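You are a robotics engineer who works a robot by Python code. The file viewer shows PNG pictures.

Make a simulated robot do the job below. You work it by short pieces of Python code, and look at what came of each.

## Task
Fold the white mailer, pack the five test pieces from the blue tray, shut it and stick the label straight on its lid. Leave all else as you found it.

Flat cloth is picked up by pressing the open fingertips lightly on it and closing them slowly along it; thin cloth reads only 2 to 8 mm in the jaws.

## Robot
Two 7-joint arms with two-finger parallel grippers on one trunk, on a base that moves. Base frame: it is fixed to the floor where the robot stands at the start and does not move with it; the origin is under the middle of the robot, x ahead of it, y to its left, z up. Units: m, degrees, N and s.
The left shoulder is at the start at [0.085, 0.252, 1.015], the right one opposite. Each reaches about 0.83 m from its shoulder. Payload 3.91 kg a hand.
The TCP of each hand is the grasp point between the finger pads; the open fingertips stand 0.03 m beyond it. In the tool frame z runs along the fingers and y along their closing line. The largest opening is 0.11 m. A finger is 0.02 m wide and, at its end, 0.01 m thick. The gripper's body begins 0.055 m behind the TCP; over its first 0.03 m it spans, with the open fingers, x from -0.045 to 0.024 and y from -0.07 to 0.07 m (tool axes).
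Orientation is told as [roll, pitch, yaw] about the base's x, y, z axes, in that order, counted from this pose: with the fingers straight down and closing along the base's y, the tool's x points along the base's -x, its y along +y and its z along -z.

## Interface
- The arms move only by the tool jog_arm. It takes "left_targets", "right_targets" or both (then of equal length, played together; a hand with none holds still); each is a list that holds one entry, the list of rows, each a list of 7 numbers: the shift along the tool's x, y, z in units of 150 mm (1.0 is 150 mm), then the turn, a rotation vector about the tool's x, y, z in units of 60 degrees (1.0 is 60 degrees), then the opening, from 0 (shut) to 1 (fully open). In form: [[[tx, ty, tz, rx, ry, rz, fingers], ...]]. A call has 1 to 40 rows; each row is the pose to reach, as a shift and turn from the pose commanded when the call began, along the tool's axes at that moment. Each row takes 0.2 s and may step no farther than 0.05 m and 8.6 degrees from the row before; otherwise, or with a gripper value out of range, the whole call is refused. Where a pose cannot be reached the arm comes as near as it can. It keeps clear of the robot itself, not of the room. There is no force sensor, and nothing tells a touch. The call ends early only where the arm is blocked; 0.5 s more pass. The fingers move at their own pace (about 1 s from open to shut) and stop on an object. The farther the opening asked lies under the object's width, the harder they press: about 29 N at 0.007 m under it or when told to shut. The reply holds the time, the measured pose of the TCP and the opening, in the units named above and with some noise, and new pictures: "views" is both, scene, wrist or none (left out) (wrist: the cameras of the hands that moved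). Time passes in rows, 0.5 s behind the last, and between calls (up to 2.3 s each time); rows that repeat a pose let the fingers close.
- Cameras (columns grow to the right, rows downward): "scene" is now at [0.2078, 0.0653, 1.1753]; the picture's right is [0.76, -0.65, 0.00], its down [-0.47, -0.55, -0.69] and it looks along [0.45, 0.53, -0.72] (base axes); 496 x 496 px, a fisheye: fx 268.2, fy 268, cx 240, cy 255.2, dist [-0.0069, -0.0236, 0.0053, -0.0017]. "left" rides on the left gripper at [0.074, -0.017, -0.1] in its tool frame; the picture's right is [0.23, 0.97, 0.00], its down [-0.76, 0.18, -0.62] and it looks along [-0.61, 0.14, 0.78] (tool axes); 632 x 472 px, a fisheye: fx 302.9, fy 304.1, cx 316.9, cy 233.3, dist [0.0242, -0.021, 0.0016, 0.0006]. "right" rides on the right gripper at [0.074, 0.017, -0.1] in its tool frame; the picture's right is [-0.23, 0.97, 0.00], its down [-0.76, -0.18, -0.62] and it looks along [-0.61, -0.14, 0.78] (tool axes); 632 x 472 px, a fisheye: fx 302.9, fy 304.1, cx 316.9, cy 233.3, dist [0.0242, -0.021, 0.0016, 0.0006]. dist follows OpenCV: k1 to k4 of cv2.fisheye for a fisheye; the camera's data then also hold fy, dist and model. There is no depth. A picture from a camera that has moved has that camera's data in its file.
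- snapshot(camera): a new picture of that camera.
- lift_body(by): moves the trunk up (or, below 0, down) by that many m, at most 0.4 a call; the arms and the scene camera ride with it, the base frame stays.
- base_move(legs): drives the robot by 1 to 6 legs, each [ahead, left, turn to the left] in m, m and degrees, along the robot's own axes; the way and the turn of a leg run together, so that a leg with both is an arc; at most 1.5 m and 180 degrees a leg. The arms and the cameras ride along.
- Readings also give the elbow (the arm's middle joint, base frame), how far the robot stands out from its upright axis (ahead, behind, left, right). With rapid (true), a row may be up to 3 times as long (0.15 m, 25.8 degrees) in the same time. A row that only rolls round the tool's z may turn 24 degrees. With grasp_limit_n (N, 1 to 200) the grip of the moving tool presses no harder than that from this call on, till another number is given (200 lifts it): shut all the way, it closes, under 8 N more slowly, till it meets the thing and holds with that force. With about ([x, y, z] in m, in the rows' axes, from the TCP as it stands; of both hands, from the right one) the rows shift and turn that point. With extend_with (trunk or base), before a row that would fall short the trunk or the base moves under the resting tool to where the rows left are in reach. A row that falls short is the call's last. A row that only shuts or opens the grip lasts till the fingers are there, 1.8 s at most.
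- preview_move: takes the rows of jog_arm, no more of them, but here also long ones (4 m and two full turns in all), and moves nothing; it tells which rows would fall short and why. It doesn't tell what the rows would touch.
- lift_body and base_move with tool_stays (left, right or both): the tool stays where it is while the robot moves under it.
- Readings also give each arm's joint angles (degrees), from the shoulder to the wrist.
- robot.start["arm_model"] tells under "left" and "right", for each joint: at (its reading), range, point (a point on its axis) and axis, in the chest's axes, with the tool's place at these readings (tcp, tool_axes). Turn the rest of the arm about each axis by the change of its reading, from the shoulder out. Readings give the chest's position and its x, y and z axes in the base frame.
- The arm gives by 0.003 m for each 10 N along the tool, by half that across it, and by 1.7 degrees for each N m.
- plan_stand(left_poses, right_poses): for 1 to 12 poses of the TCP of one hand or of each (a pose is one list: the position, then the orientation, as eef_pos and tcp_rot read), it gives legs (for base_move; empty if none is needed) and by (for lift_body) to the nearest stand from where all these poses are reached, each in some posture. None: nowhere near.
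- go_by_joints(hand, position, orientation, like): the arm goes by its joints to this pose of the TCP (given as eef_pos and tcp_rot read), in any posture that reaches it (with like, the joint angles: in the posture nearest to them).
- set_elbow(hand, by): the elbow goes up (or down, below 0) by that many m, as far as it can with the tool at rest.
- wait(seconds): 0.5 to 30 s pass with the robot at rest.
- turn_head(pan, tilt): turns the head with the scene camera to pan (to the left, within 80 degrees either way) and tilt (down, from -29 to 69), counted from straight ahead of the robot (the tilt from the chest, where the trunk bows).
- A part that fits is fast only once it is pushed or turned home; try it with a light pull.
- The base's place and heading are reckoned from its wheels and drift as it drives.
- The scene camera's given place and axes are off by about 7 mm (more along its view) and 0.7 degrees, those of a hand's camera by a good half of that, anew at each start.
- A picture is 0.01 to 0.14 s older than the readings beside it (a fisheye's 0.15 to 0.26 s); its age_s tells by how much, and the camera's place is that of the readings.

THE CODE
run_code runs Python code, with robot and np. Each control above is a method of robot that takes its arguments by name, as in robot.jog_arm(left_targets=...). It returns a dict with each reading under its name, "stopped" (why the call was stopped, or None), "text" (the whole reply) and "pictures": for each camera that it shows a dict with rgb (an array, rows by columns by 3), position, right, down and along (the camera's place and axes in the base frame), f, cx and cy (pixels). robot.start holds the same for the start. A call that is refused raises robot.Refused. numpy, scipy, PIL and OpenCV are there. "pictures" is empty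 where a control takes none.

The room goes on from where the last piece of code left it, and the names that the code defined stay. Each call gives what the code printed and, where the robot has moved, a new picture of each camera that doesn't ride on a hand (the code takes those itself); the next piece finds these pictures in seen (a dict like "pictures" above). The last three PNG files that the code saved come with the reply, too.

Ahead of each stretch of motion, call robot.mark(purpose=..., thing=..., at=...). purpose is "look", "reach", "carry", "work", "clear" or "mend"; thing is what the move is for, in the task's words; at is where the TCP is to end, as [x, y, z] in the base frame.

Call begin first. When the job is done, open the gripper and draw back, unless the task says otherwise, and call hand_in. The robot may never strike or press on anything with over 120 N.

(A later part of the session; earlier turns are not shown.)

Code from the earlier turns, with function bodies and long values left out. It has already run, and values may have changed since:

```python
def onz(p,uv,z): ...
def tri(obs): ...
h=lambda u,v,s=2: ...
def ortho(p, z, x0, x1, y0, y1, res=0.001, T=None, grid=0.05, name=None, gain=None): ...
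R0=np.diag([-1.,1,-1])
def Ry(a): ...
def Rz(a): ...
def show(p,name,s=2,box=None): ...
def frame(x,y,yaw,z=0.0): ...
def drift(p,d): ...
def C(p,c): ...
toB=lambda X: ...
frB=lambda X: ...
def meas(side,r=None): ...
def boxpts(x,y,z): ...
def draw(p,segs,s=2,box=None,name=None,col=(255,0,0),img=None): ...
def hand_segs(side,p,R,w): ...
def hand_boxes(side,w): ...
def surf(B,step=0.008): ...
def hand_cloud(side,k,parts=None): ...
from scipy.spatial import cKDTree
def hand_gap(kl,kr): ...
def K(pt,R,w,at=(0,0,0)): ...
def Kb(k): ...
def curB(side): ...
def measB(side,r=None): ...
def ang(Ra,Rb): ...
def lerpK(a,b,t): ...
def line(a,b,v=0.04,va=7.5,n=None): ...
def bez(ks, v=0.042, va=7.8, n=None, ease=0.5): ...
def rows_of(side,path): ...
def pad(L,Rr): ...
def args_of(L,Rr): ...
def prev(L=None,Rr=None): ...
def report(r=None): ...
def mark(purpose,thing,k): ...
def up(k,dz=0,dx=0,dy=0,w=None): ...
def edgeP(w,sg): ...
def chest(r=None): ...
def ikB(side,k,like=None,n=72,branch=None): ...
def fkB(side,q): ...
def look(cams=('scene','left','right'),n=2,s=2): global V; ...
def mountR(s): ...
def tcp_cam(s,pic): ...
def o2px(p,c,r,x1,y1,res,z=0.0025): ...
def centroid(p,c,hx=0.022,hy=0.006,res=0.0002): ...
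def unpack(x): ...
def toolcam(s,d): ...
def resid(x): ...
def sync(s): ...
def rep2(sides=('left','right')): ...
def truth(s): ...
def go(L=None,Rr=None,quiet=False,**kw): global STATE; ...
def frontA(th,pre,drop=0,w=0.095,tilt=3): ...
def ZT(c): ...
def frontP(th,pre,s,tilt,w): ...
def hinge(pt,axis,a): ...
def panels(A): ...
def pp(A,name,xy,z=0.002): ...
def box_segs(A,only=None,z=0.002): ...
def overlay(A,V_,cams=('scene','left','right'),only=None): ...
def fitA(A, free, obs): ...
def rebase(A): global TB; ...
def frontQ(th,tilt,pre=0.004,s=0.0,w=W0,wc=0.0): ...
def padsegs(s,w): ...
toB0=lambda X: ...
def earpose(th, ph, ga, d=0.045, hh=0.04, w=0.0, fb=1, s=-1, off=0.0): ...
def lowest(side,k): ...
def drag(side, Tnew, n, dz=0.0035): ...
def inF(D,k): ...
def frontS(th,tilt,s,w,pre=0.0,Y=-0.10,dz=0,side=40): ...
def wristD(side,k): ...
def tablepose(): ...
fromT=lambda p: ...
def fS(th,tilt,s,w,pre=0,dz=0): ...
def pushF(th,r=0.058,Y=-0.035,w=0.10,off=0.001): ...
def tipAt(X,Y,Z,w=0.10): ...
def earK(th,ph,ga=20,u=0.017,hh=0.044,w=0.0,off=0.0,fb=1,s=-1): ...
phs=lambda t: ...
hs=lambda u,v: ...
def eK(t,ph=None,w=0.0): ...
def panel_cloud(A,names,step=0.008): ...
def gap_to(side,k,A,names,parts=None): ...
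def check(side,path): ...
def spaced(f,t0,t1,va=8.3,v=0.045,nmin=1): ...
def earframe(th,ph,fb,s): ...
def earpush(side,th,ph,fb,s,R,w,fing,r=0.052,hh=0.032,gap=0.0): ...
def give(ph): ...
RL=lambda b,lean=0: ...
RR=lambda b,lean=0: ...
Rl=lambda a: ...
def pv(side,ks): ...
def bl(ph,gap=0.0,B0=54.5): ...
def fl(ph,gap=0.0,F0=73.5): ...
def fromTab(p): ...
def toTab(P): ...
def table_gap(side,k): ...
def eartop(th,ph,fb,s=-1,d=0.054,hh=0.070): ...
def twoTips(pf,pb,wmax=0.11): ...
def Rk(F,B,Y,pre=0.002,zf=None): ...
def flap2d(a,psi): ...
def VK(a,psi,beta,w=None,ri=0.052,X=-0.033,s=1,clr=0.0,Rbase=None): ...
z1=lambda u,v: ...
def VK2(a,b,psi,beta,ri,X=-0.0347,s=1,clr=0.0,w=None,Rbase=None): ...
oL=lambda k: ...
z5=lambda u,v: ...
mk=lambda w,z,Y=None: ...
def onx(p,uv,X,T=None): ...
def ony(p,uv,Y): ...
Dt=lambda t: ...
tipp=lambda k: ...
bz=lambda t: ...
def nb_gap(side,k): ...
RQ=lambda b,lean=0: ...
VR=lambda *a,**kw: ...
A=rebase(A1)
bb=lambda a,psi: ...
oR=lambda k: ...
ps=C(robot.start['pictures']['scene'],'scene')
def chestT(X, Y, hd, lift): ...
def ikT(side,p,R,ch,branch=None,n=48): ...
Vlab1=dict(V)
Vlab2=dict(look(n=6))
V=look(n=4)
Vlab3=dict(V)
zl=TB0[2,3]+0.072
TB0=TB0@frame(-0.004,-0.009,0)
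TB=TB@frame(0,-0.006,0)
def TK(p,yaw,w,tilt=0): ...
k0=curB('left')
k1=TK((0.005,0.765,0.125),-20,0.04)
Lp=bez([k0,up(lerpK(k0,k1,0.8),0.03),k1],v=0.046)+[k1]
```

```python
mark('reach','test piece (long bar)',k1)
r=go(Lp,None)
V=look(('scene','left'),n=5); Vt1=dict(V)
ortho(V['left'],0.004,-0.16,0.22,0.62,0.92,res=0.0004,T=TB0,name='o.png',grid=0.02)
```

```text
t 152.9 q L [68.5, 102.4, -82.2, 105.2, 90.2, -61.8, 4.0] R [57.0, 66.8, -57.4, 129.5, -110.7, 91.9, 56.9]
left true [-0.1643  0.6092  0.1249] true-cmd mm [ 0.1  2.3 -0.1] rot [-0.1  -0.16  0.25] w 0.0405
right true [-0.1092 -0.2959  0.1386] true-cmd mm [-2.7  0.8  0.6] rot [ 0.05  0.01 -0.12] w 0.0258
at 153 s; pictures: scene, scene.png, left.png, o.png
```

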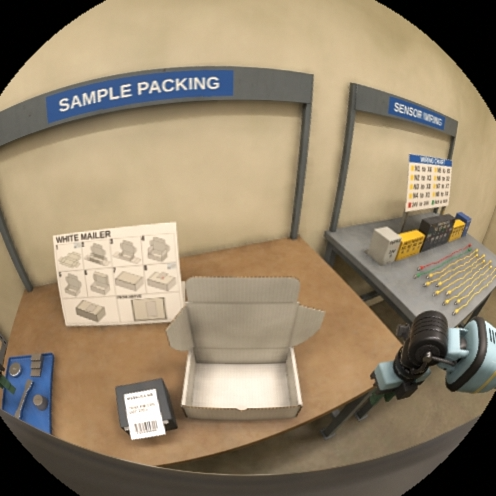

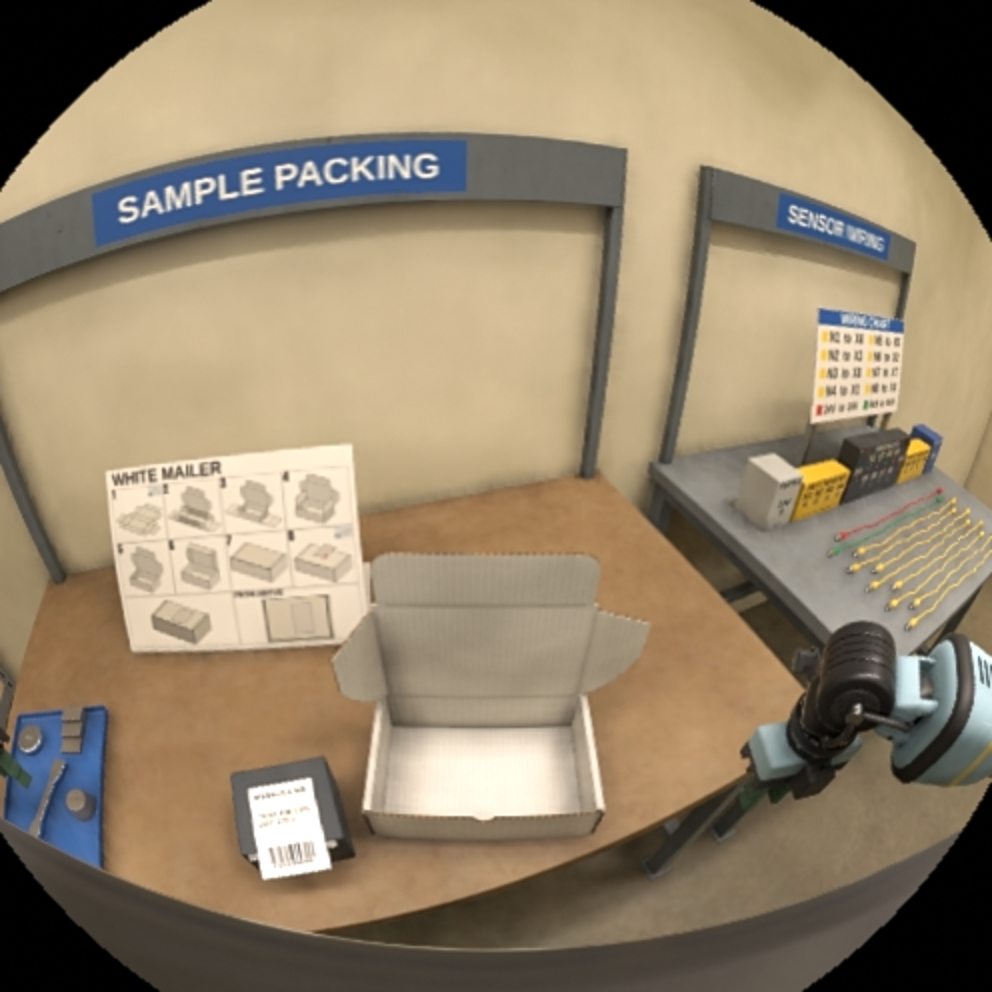

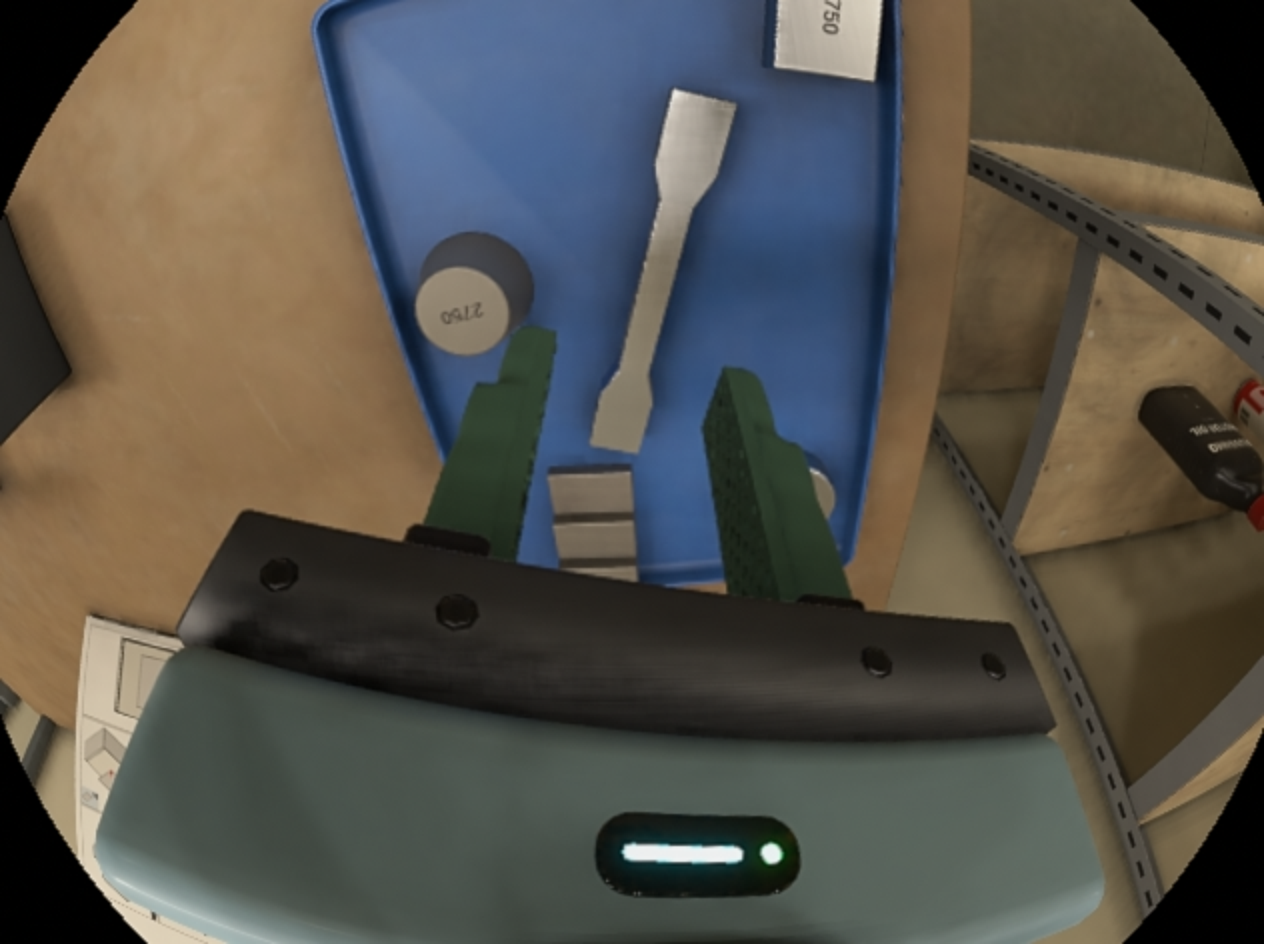

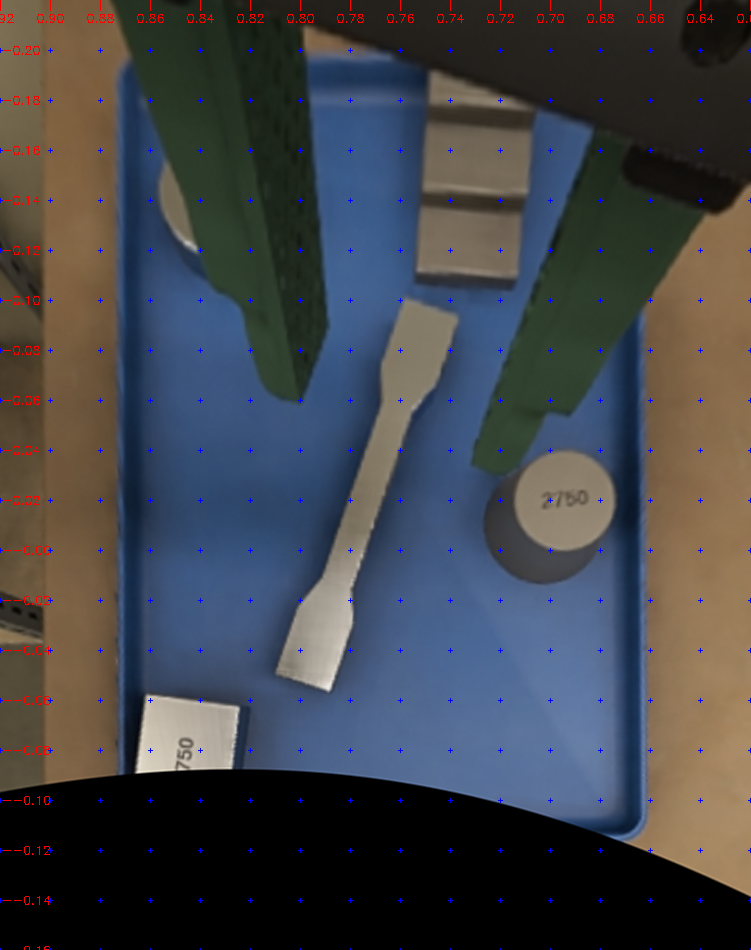

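```python
show(Vlab3['left'],'a.png',6,(520,0,632,180))
show(Vt1['left'],'b.png',5,(190,0,460,300))
show(Vt1['scene'],'c.png',12,(0,345,62,440))
```

```text
at 153 s; pictures: a.png, b.png, c.png
```

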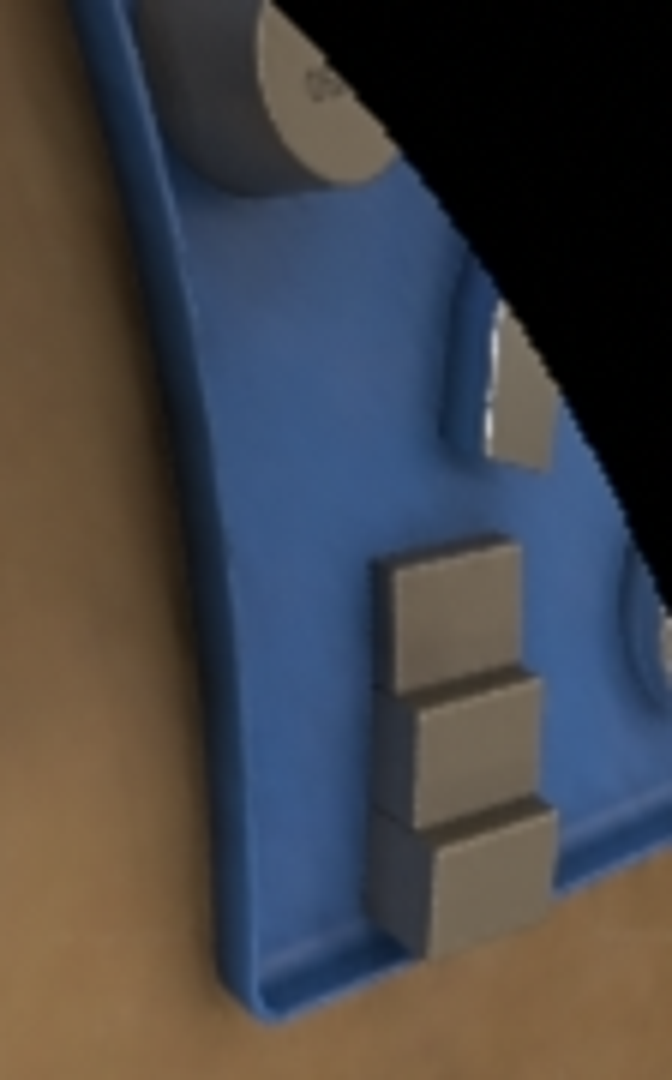

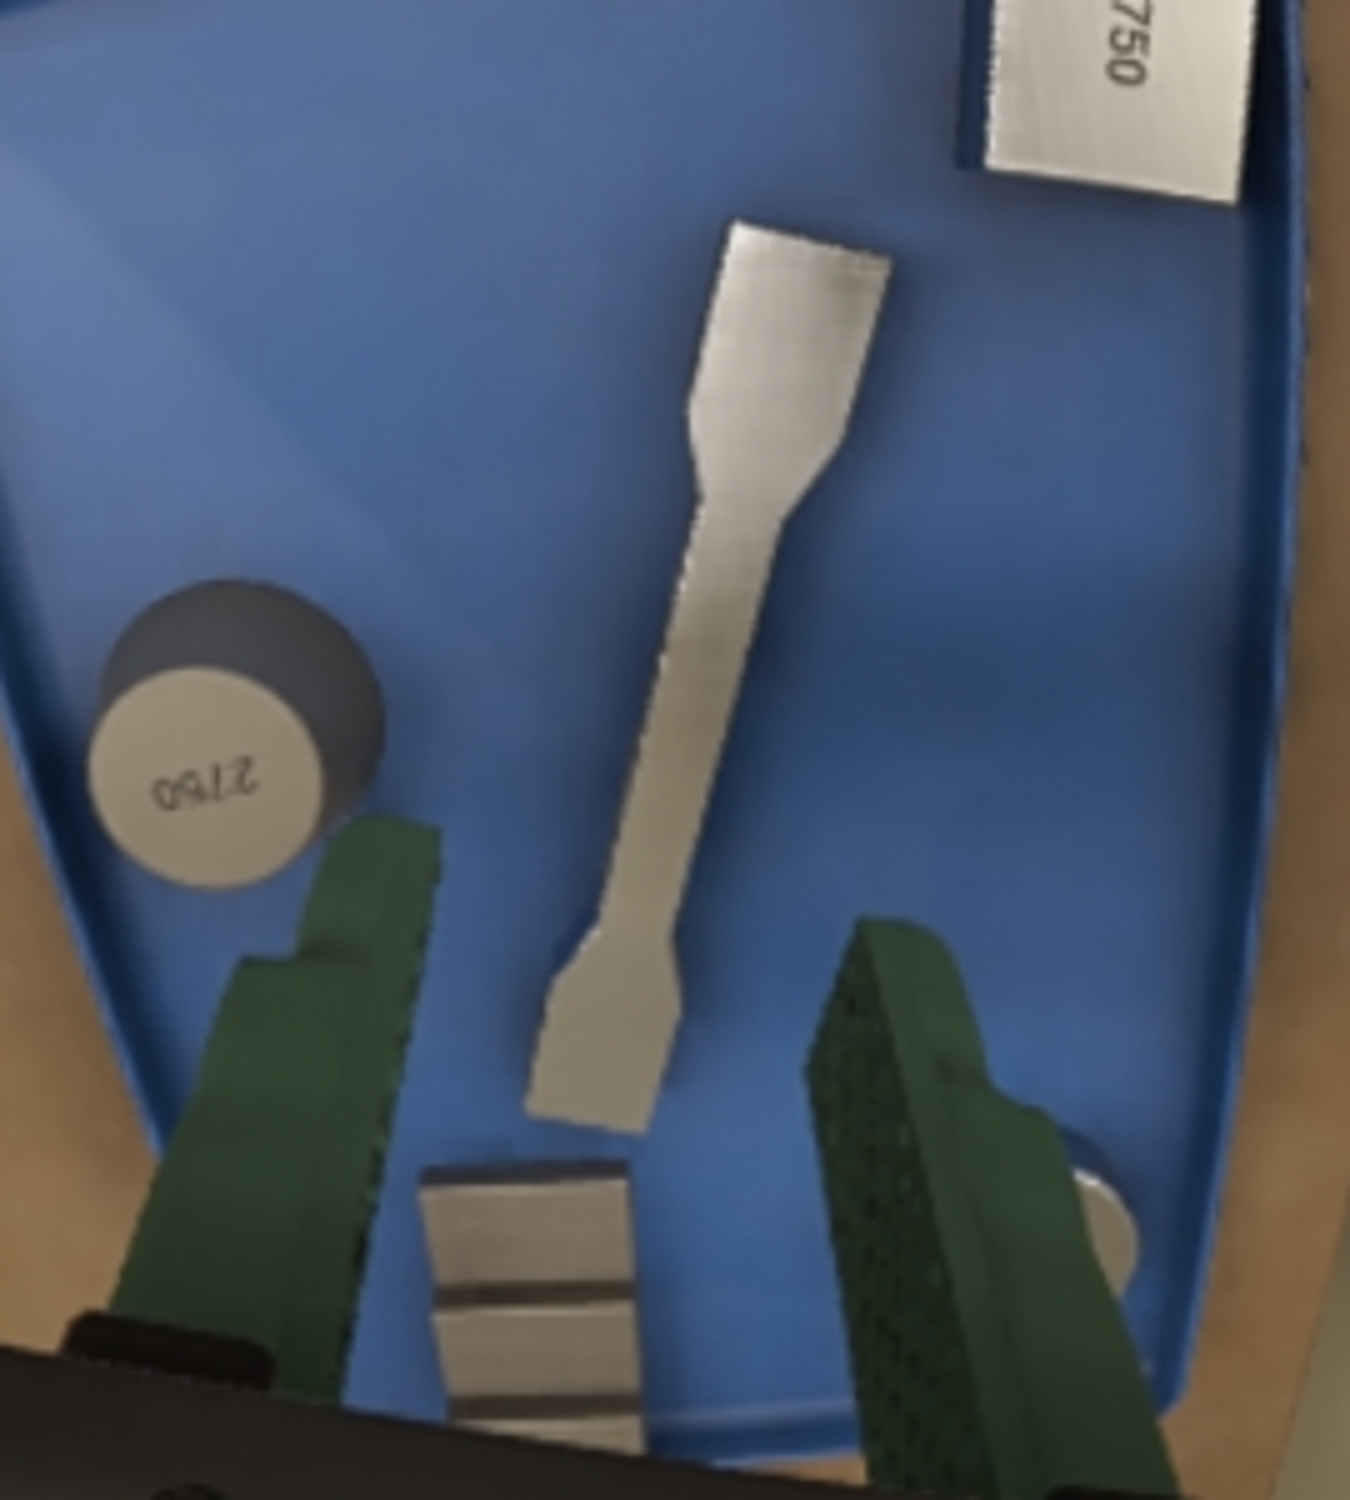

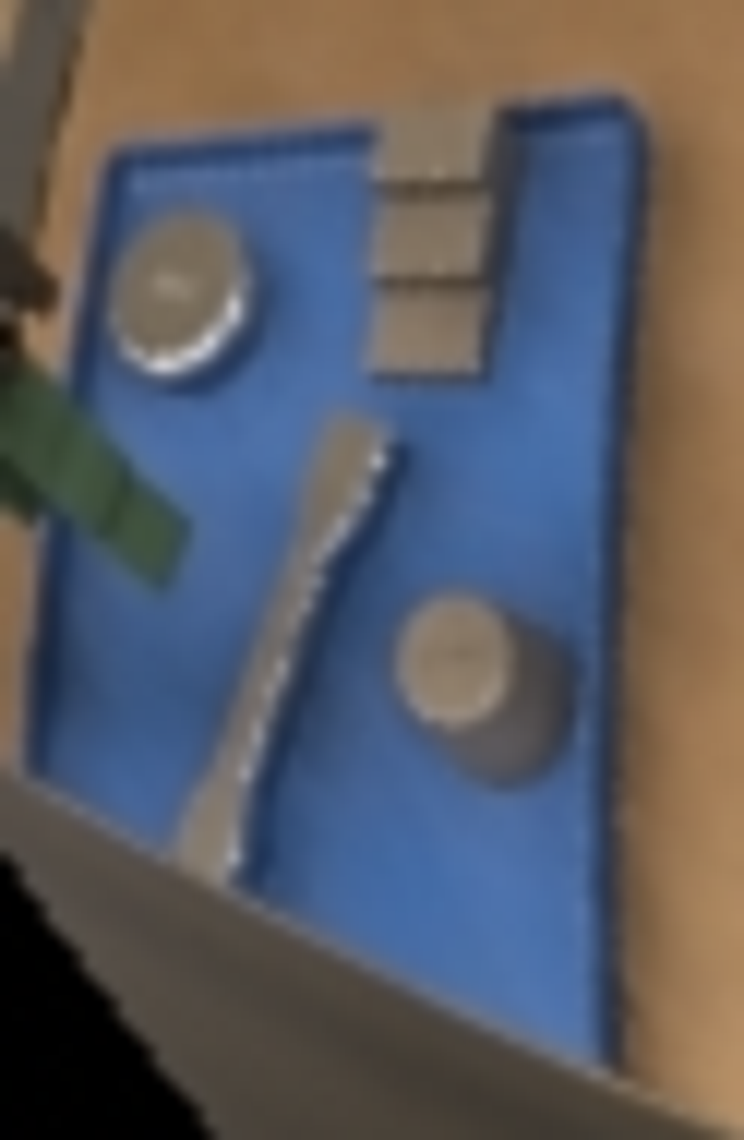

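```python
fa=lambda u,v:((u+.5)/6-.5+520,(v+.5)/6-.5)
fb=lambda u,v:((u+.5)/5-.5+190,(v+.5)/5-.5)
fc=lambda u,v:((u+.5)/12-.5,(v+.5)/12-.5+345)
Pa,Pb,Pc=Vlab3['left'],Vt1['left'],Vt1['scene']
def T3(nm,*obs):
    X,res=tri(list(obs)); print(nm,toB0(X),res); return toB0(X)
T3('step1 nr top',(Pa,fa(392,570)),(Pb,fb(420,1186)))
T3('step1 nl top',(Pa,fa(520,545)),(Pb,fb(627,1178)))
T3('step1 nr bot',(Pa,fa(373,558)),(Pb,fb(423,1168)))
T3('step1 nl bot',(Pa,fa(499,535)),(Pb,fb(626,1160)))
T3('step2 nr',(Pa,fa(417,712)),(Pb,fb(434,1312)))
T3('step2 nl',(Pa,fa(540,678)),(Pb,fb(636,1301)))
T3('step3 nr',(Pa,fa(437,848)),(Pb,fb(448,1422)))
T3('step3 nl',(Pa,fa(556,810)),(Pb,fb(641,1415)))
T3('bone fr',(Pa,fa(487,457)),(Pb,fb(525,1110)))
T3('bone fl',(Pa,fa(550,470)),(Pb,fb(645,1134)))
T3('cone top',(Pa,fa(333,78)),(Pb,fb(206,780)))
T3('cone top s',(Pc,fc(455,660)),(Pb,fb(206,780)))
T3('step1 nl s',(Pc,fc(368,372)),(Pb,fb(627,1178)))
z0=TB0[2,3]
for nm,uv,z in [('s3 fr',(428,958),0.028),('s3 fl',(550,903),0.028)]: print(nm,toB0(onz(Pa,fa(*uv),z0+z)))
for z in(0.012,0.02):
  for nm,uv in [('bone',(735,221)),('bone',(892,261)),('bone',(525,1110)),('bone',(645,1134))]: print(nm,toB0(onz(Pb,fb(*uv),z0+z)))
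for z in(0.003,0.02,0.03,0.04):
  print('cube',z,toB0(onz(Pb,[fb(957,168),fb(986,166),fb(1236,203)],z0+z))[:,:2].ravel())
print('disc',toB0(onz(Pc,fc(180,288),z0+0.016)))
```

```text
step1 nr top [0.1036 0.7154 0.0101] [array([0. , 0.1]), array([-0. , -0.1])]
step1 nl top [0.1064 0.7545 0.0105] [array([-0.2, -0.3]), array([0.1, 0.4])]
step1 nr bot [0.1032 0.7154 0.0049] [array([0.1, 0.2]), array([-0.1, -0.3])]
step1 nl bot [0.1064 0.7542 0.0048] [array([-0.1, -0.1]), array([0. , 0.2])]
step2 nr [0.1291 0.7136 0.0174] [array([0.2, 0.3]), array([-0.1, -0.4])]
step2 nl [0.1319 0.7532 0.0165] [array([-0., -0.]), array([0., 0.])]
step3 nr [0.1537 0.7121 0.0244] [array([0.1, 0.2]), array([-0. , -0.2])]
step3 nl [0.157  0.7513 0.0235] [array([0., 0.]), array([-0., -0.])]
bone fr [0.0841 0.7391 0.0168] [array([-0.1, -0.2]), array([0.1, 0.3])]
bone fl [0.0908 0.7594 0.0169] [array([0.2, 0.3]), array([-0.1, -0.4])]
cone top [0.0105 0.7031 0.0271] [array([0. , 0.1]), array([-0. , -0.1])]
cone top s [0.009  0.7033 0.0264] [array([-0. , -0.6]), array([ 0. , -2.3])]
step1 nl s [0.1046 0.7544 0.0101] [array([-0.1, -0.4]), array([-0.3, -1.5])]
s3 fr [[0.1739 0.7065 0.028 ]]
s3 fl [[0.174  0.7455 0.028 ]]
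bone [[-0.057   0.7881  0.012 ]]
bone [[-0.0499  0.8089  0.012 ]]
bone [[0.0872 0.7383 0.012 ]]
bone [[0.095 0.759 0.012]]
bone [[-0.0575  0.7876  0.02  ]]
bone [[-0.0506  0.8077  0.02  ]]
bone [[0.0814 0.7397 0.02  ]]
bone [[0.0889 0.7596 0.02  ]]
cube 0.003 [-0.0625  0.8205 -0.0627  0.8247 -0.0576  0.8623]
cube 0.02 [-0.0631  0.8172 -0.0633  0.8211 -0.0586  0.8558]
cube 0.03 [-0.0635  0.8152 -0.0637  0.8189 -0.0592  0.852 ]
cube 0.04 [-0.0639  0.8132 -0.064   0.8167 -0.0598  0.8482]
disc [[0.1295 0.8247 0.016 ]]
at 153 s; pictures: none, as the robot has not moved
```

```python
def rounded(pts,rad):
    pts=[np.array(p,float) for p in pts]; out=[pts[0]]
    for i in range(1,len(pts)-1):
        a,b,c=pts[i-1],pts[i],pts[i+1]; r1,r2=(rad[i-1] if np.ndim(rad[i-1]) else (rad[i-1],rad[i-1]))
        p0=b+(a-b)/np.linalg.norm(a-b)*r1; p2=b+(c-b)/np.linalg.norm(c-b)*r2
        out+=list(np.linspace(out[-1],p0,20)[1:])
        out+=[(1-t)**2*p0+2*t*(1-t)*b+t*t*p2 for t in np.linspace(0,1,30)[1:]]
    out+=list(np.linspace(out[-1],pts[-1],20)[1:]); return np.array(out)
def flow(k0,k1,via,rad,rot=(0.05,0.1),wr=None,v=0.047,va=8.2,start=(0.5,),end=(0.65,0.3,0.1)):
    P=rounded([k0[0]]+list(via)+[k1[0]],rad); s=np.r_[0,np.cumsum(np.linalg.norm(np.diff(P,axis=0),axis=1))]; Ls=s[-1]
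    ss=np.linspace(0,Ls,400); wr=wr or rot
    def ev(x):
        t=np.clip((x-rot[0])/(Ls-rot[0]-rot[1]),0,1); tw=np.clip((x-wr[0])/(Ls-wr[0]-wr[1]),0,1)
        return (np.array([np.interp(x,s,P[:,j]) for j in range(3)]),lerpK(k0,k1,t)[1],k0[2]+(k1[2]-k0[2])*tw)
    D=[ev(x) for x in ss]
    c=np.r_[0,np.cumsum([max(np.linalg.norm(D[i+1][0]-D[i][0])/v,ang(D[i][1],D[i+1][1])/va,1e-9) for i in range(399)])]
    n=max(0,int(np.ceil(c[-1]-sum(start)-sum(end)))); w=np.array(list(start)+[1]*n+list(end))
    return [ev(x) for x in np.interp(np.cumsum(w)/w.sum()*c[-1],c,ss)]
def BK(p,yaw,w): return (np.array(p,float),Rz(yaw)@R0,w)
def dispcloud():
    g=np.stack(np.meshgrid(np.linspace(-0.145,0.0,30),np.linspace(0.31,0.44,27),[0.072]),-1).reshape(-1,3)
    M=np.linalg.inv(TB)@TB0; return g@M[:3,:3].T+M[:3,3]
def clear_report(side,path,obj=None,names=('lid','tuck','dL','dR','F','B','aL','aR','cL','cR','bL','bR')):
    tb=cKDTree(panel_cloud(A,list(names))); td=cKDTree(dispcloud()); out=[]
    for k in path:
        c=hand_cloud(side,k)
        if obj is not None: c=np.vstack([c,obj@k[1].T+k[0]])
        out.append((int(1000*tb.query(c)[0].min()),int(1000*td.query(c)[0].min())))
    print('gap box ',[o[0] for o in out]); print('gap disp',[o[1] for o in out])
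def forearm_gap(side,k,branch):
    s=ikB(side,k,branch=branch); W=k[0]-0.19*k[1][:,2]; c=np.linspace(W,s[2],20)
    return round(cKDTree(panel_cloud(A,['lid','tuck','dL','dR'])).query(c)[0].min(),3)
PL={'bone':BK((-0.047,-0.028,0.0345),-90,0),'step':BK((0.02,-0.074,0.0345),0,0),'disc':BK((0.018,-0.012,0.0345),0,0),'cone':BK((0.012,0.052,0.0345),0,0),'cube':BK((-0.04,0.08,0.0345),0,0)}
for n,k in PL.items():
    print(n,round(wristD('left',k),3),ikB('left',k,branch=-1),'forearm',forearm_gap('left',k,-1),'hand-lid',round(min(gap_to('left',up(k,dz,w=0.055),A,['lid','tuck','dL']) for dz in(0,0.05,0.09)),3))
gB=TK((0.0166,0.7735,0.0365),-19,0.034)
obj=boxpts([-.076,.076],[-.011,.011],[.02,.032])
Lc=flow(up(gB,w=0),PL['bone'],[gB[0]+[0,0,0.105],(-0.085,0.2,0.145),PL['bone'][0]+[0,0,0.115]],[(0.075,0.12),0.08,(0.08,0.03)],rot=(0.06,0.12))
print(len(Lc),check('left',[gB]+Lc)[1:]); clear_report('left',Lc,obj)
for k in Lc: print(k[0])
```

```text
bone 0.514 (29, array([ 74.,   6., -89.,  85.,  60., -85., -10.]), array([-0.12,  0.27,  0.27])) forearm 0.121 hand-lid 0.059
step 0.588 (16, array([ 78.,  -7., -88.,  58.,  65., -80.,  67.]), array([-0.12,  0.19,  0.29])) forearm 0.064 hand-lid 0.018
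disc 0.553 (28, array([ 77.,   5., -88.,  72.,  64., -82.,  69.]), array([-0.11,  0.26,  0.28])) forearm 0.066 hand-lid 0.02
cone 0.519 (38, array([ 82.,  15., -96.,  83.,  70., -76.,  72.]), array([-0.11,  0.32,  0.31])) forearm 0.067 hand-lid 0.009
cube 0.466 (43, array([  86.,   22., -104.,   98.,   69.,  -72.,   82.]), array([-0.11,  0.36,  0.33])) forearm 0.089 hand-lid 0.021
20 []
gap box  [421, 410, 371, 327, 284, 245, 205, 158, 109, 63, 35, 23, 34, 39, 40, 28, 17, 17, 17, 13]
gap disp [258, 259, 233, 200, 148, 97, 53, 39, 40, 40, 41, 41, 42, 45, 74, 106, 107, 113, 107, 104]
[-0.1565  0.6189  0.06  ]
[-0.1547  0.6083  0.1048]
[-0.1484  0.5714  0.1318]
[-0.1406  0.5261  0.1413]
[-0.1328  0.4799  0.1427]
[-0.1249  0.4336  0.143 ]
[-0.117   0.3873  0.1434]
[-0.1091  0.3411  0.1438]
[-0.1012  0.2948  0.1442]
[-0.0933  0.2485  0.1446]
[-0.0854  0.2022  0.1452]
[-0.0777  0.1559  0.1459]
[-0.0699  0.1096  0.1468]
[-0.0622  0.0633  0.1477]
[-0.0545  0.017   0.1468]
[-0.0475 -0.0249  0.1301]
[-0.047  -0.028   0.0838]
[-0.047  -0.028   0.0533]
[-0.047  -0.028   0.0392]
[-0.047  -0.028   0.0345]
at 153 s; pictures: none, as the robot has not moved
```

```python
PL['bone']=BK((-0.047,-0.031,0.035),-90,0); PL['cone']=BK((0.006,0.052,0.035),0,0); PL['cube']=BK((-0.043,0.08,0.035),0,0)
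def descend(g,fr=(0.35,0.72,0.93,1.0),lead=0.7):
    k0=curB('left'); out=[]
    for f in fr:
        k=lerpK(k0,g,min(1,f/lead)); p=k[0].copy(); p[2]=k0[0][2]+(g[0][2]-k0[0][2])*f; out.append((p,k[1],k[2]))
    return out
Lp=descend(gB)+[up(gB,w=0)]
print(check('left',Lp))
mark('reach','test piece (long bar)',gB)
r=go(Lp,None)
V=look(('left',))
```

```text
[]
t 154.8 q L [62.4, 92.5, -87.8, 94.0, 88.5, -50.5, 3.9] R [57.0, 66.8, -57.4, 129.5, -110.7, 91.9, 56.9]
left true [-0.1569  0.6206  0.0355] true-cmd mm [-0.4  1.6 -1. ] rot [0.32 0.07 0.17] w 0.0111
right true [-0.1092 -0.2959  0.1386] true-cmd mm [-2.7  0.8  0.6] rot [ 0.05  0.01 -0.12] w 0.0258
at 155 s; pictures: scene, left.png
```

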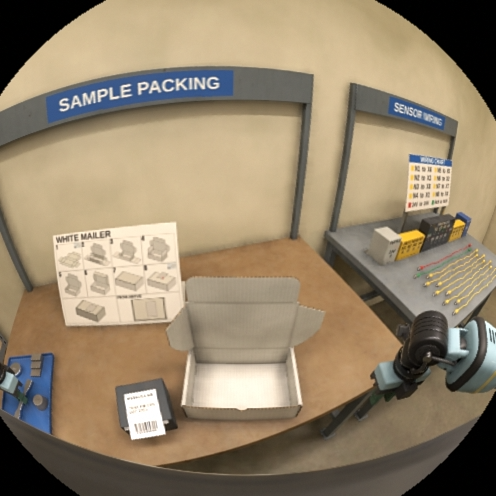

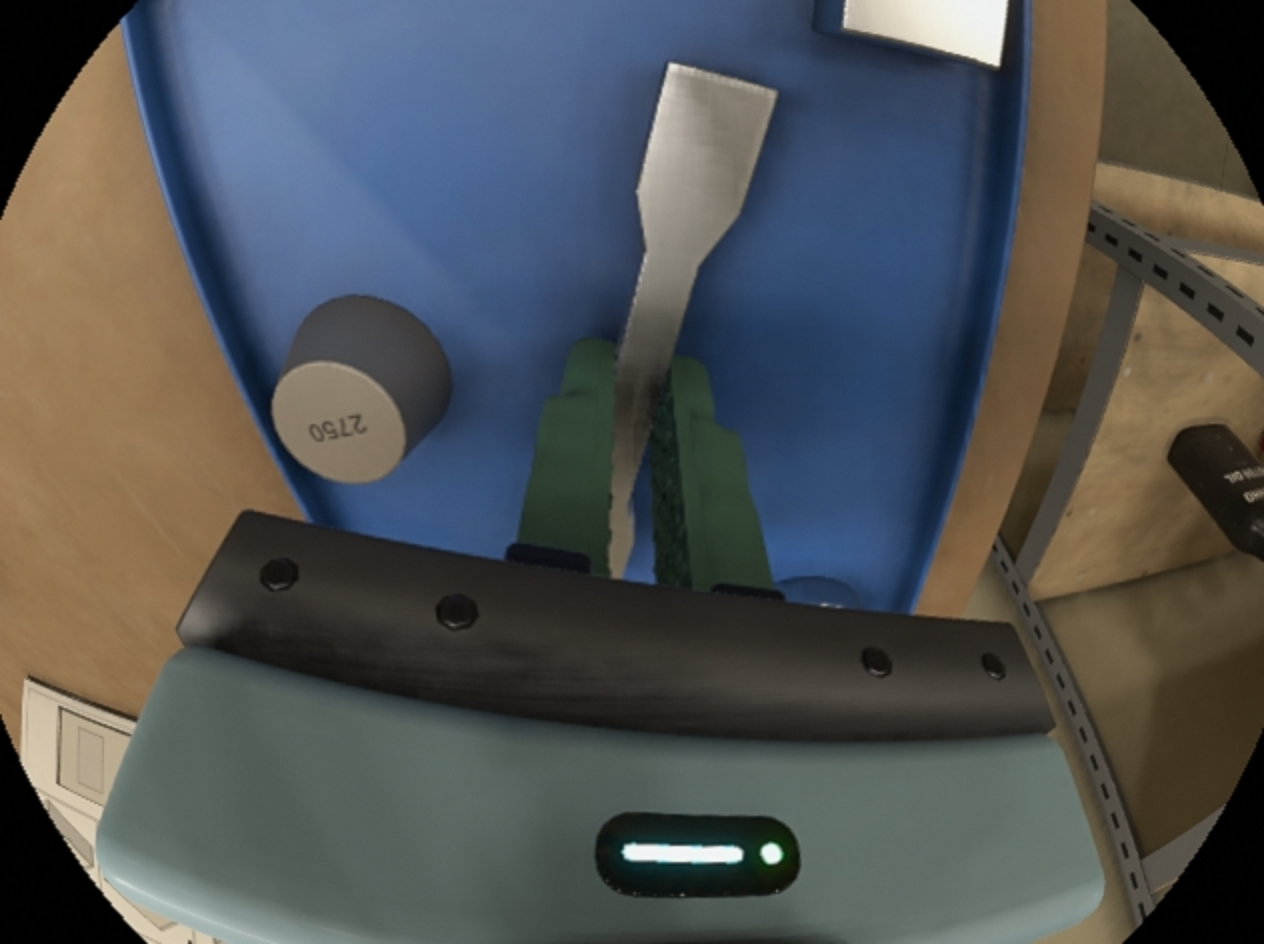

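```python
Vt2=dict(V)
k0=curB('left'); PL['bone']=BK((-0.047,-0.031,0.0345),-90,0)
Lc=flow(k0,PL['bone'],[k0[0]+[0,0,0.105],(-0.085,0.2,0.145),PL['bone'][0]+[0,0,0.115]],[(0.075,0.12),0.08,(0.08,0.03)],rot=(0.06,0.12))
print(check('left',Lc)); t=pv('left',Lc); print(t)
assert 'every row' in t
mark('carry','test piece (long bar)',PL['bone'])
r=go(Lc,None)
V=look()
```

```text
[]
every row is in reach
t 159.3 q L [75.9, 5.7, -91.2, 85.9, 62.0, -84.1, -7.7] R [57.1, 66.9, -57.2, 129.7, -110.6, 92.0, 57.0]
left true [-0.0491 -0.0323  0.0359] true-cmd mm [-2.1 -1.3  1.4] rot [-0.22 -0.03 -0.09] w 0.0111
right true [-0.1092 -0.2958  0.1386] true-cmd mm [-2.7  0.9  0.6] rot [ 0.06  0.01 -0.11] w 0.0258
at 159 s; pictures: scene, scene.png, left.png, right.png
```

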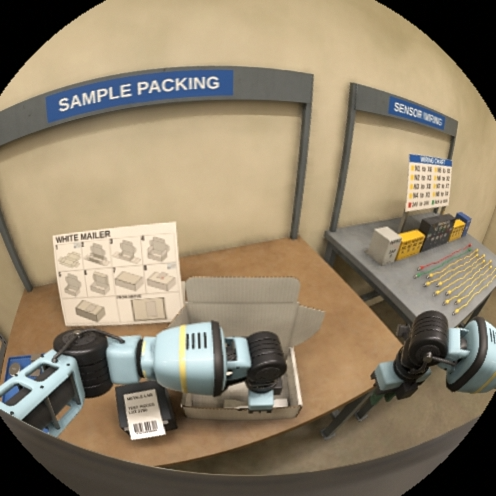

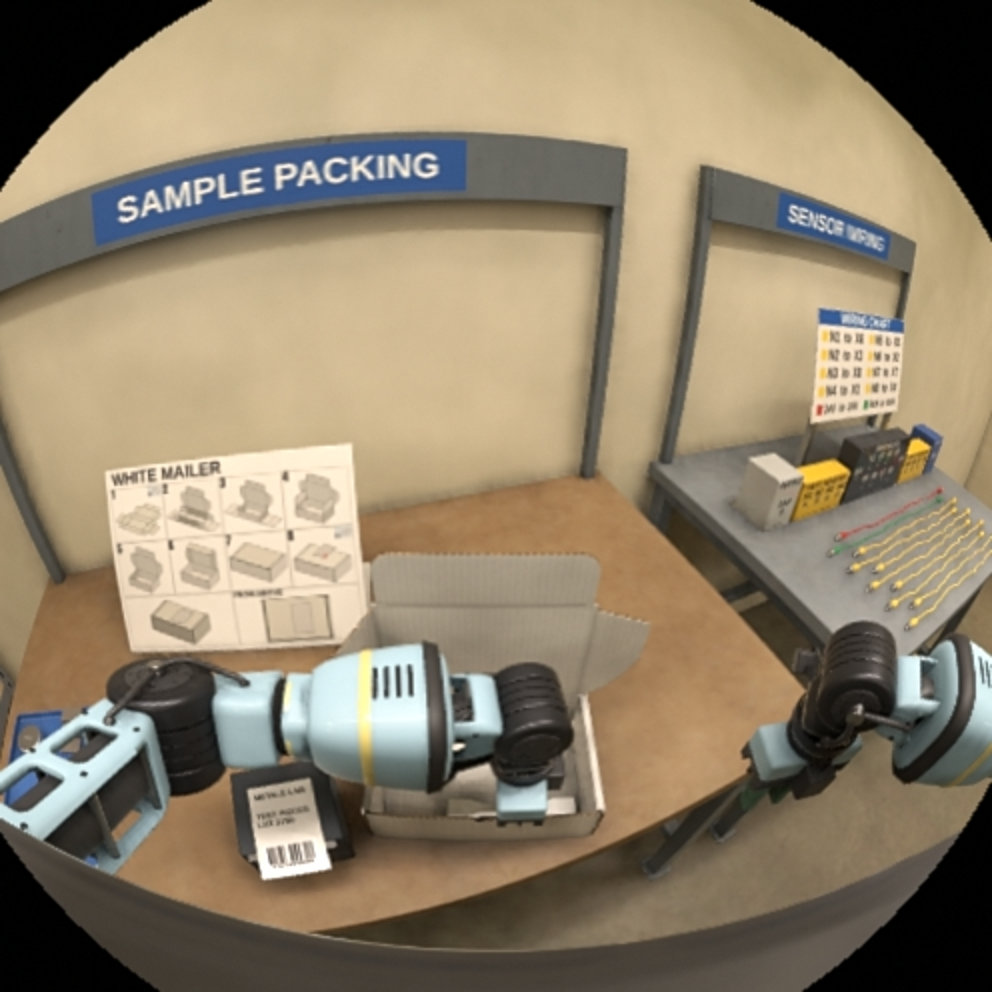

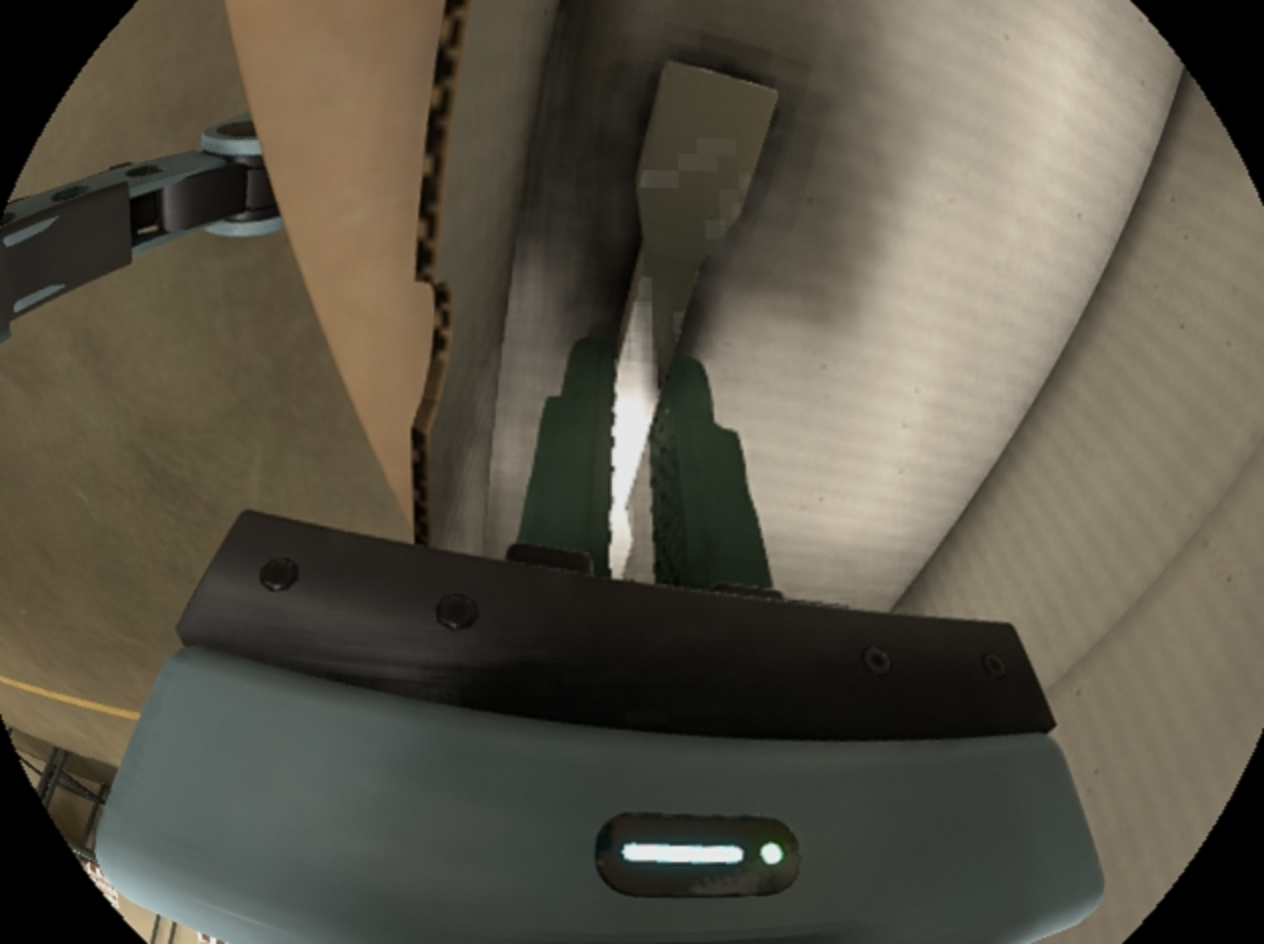

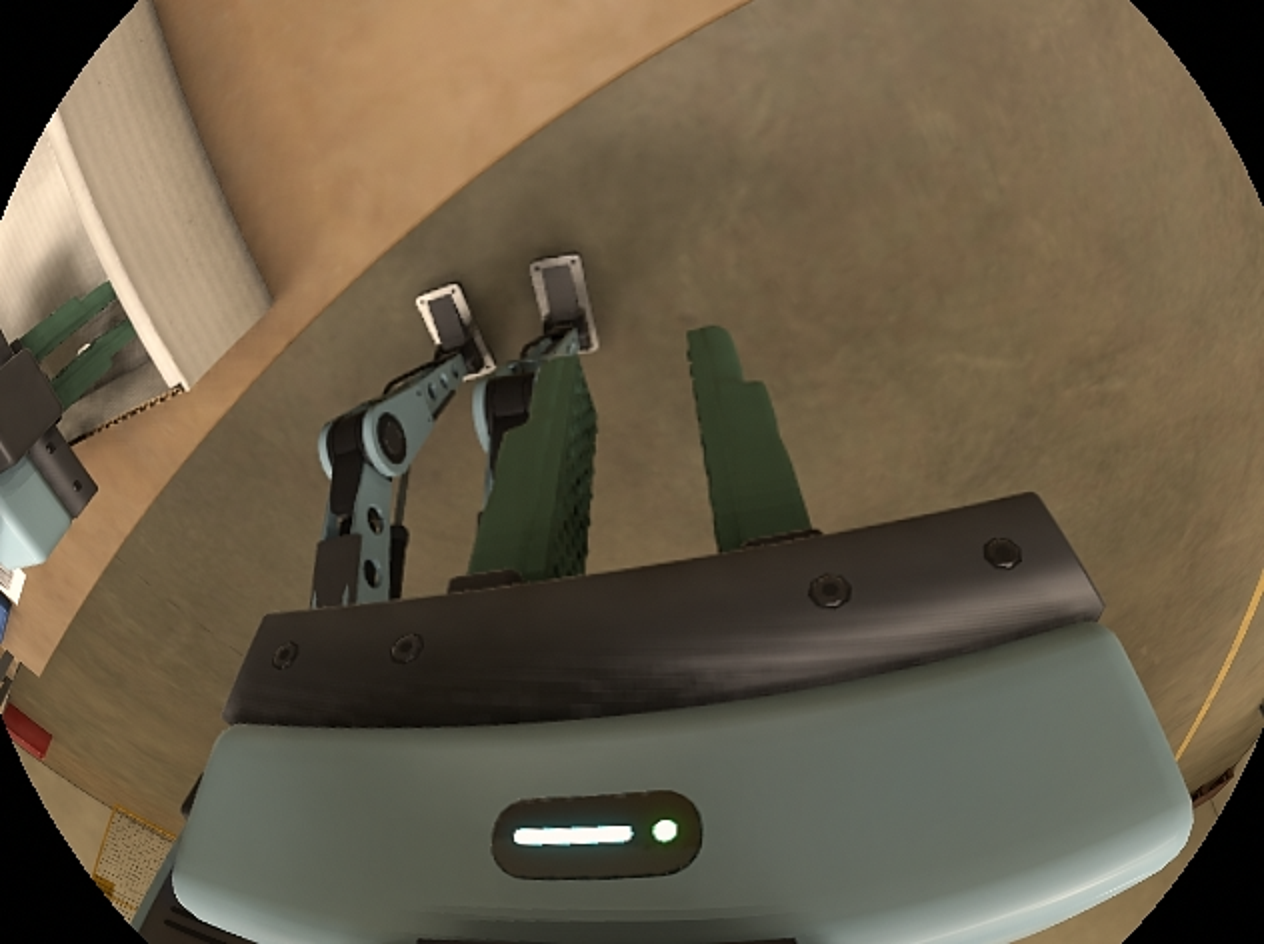

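```python
k0=up(curB('left'),-0.001,0.001); kr=up(k0,w=0.018)
gS=TK((0.152,0.732,0.0365),-3.8,0.06)
Lr=flow(kr,gS,[kr[0]+[0,0,0.105],(-0.085,0.2,0.14),gS[0]+[0,0,0.095]],[(0.045,0.06),0.08,(0.1,0.06)],rot=(0.09,0.08),wr=(0.1,0.15))
Lp=[k0,kr]+Lr
print(len(Lp),check('left',Lp)); clear_report('left',Lp); t=pv('left',Lp); print(t)
print([np.round(toTab(k[0])[0],3).tolist() for k in Lp[-7:]])
```

```text
22 []
gap box  [12, 10, 11, 17, 30, 32, 33, 25, 41, 82, 110, 126, 152, 190, 235, 284, 334, 375, 402, 403, 404, 404]
gap disp [106, 106, 121, 153, 143, 102, 64, 37, 37, 37, 36, 35, 48, 85, 128, 171, 214, 247, 263, 258, 256, 256]
every row is in reach
[[0.092, 0.626, 0.134], [0.115, 0.667, 0.132], [0.137, 0.706, 0.12], [0.151, 0.731, 0.085], [0.152, 0.732, 0.055], [0.152, 0.732, 0.041], [0.152, 0.732, 0.036]]
at 159 s; pictures: scene
```

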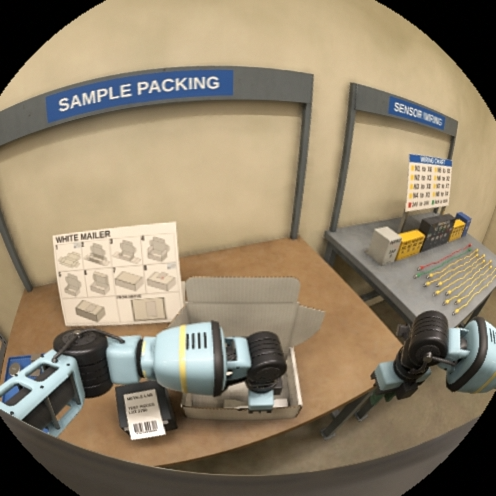

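```python
mark('clear','test piece (long bar)',kr); go([kr],None,quiet=True)
mark('reach','test piece (stepped block)',gS)
r=go(Lr,None)
V=look(('scene','left'))
```

```text
t 164.4 q L [66.0, 70.3, -73.5, 65.1, 87.0, -66.7, 10.5] R [57.3, 67.0, -57.1, 129.8, -110.5, 92.1, 57.0]
left true [-0.0158  0.6283  0.0355] true-cmd mm [-0.7  2.1 -1. ] rot [0.02 0.09 0.17] w 0.0603
right true [-0.1092 -0.2959  0.1387] true-cmd mm [-2.7  0.8  0.7] rot [ 0.06  0.   -0.12] w 0.0258
at 164 s; pictures: scene, scene.png, left.png
```

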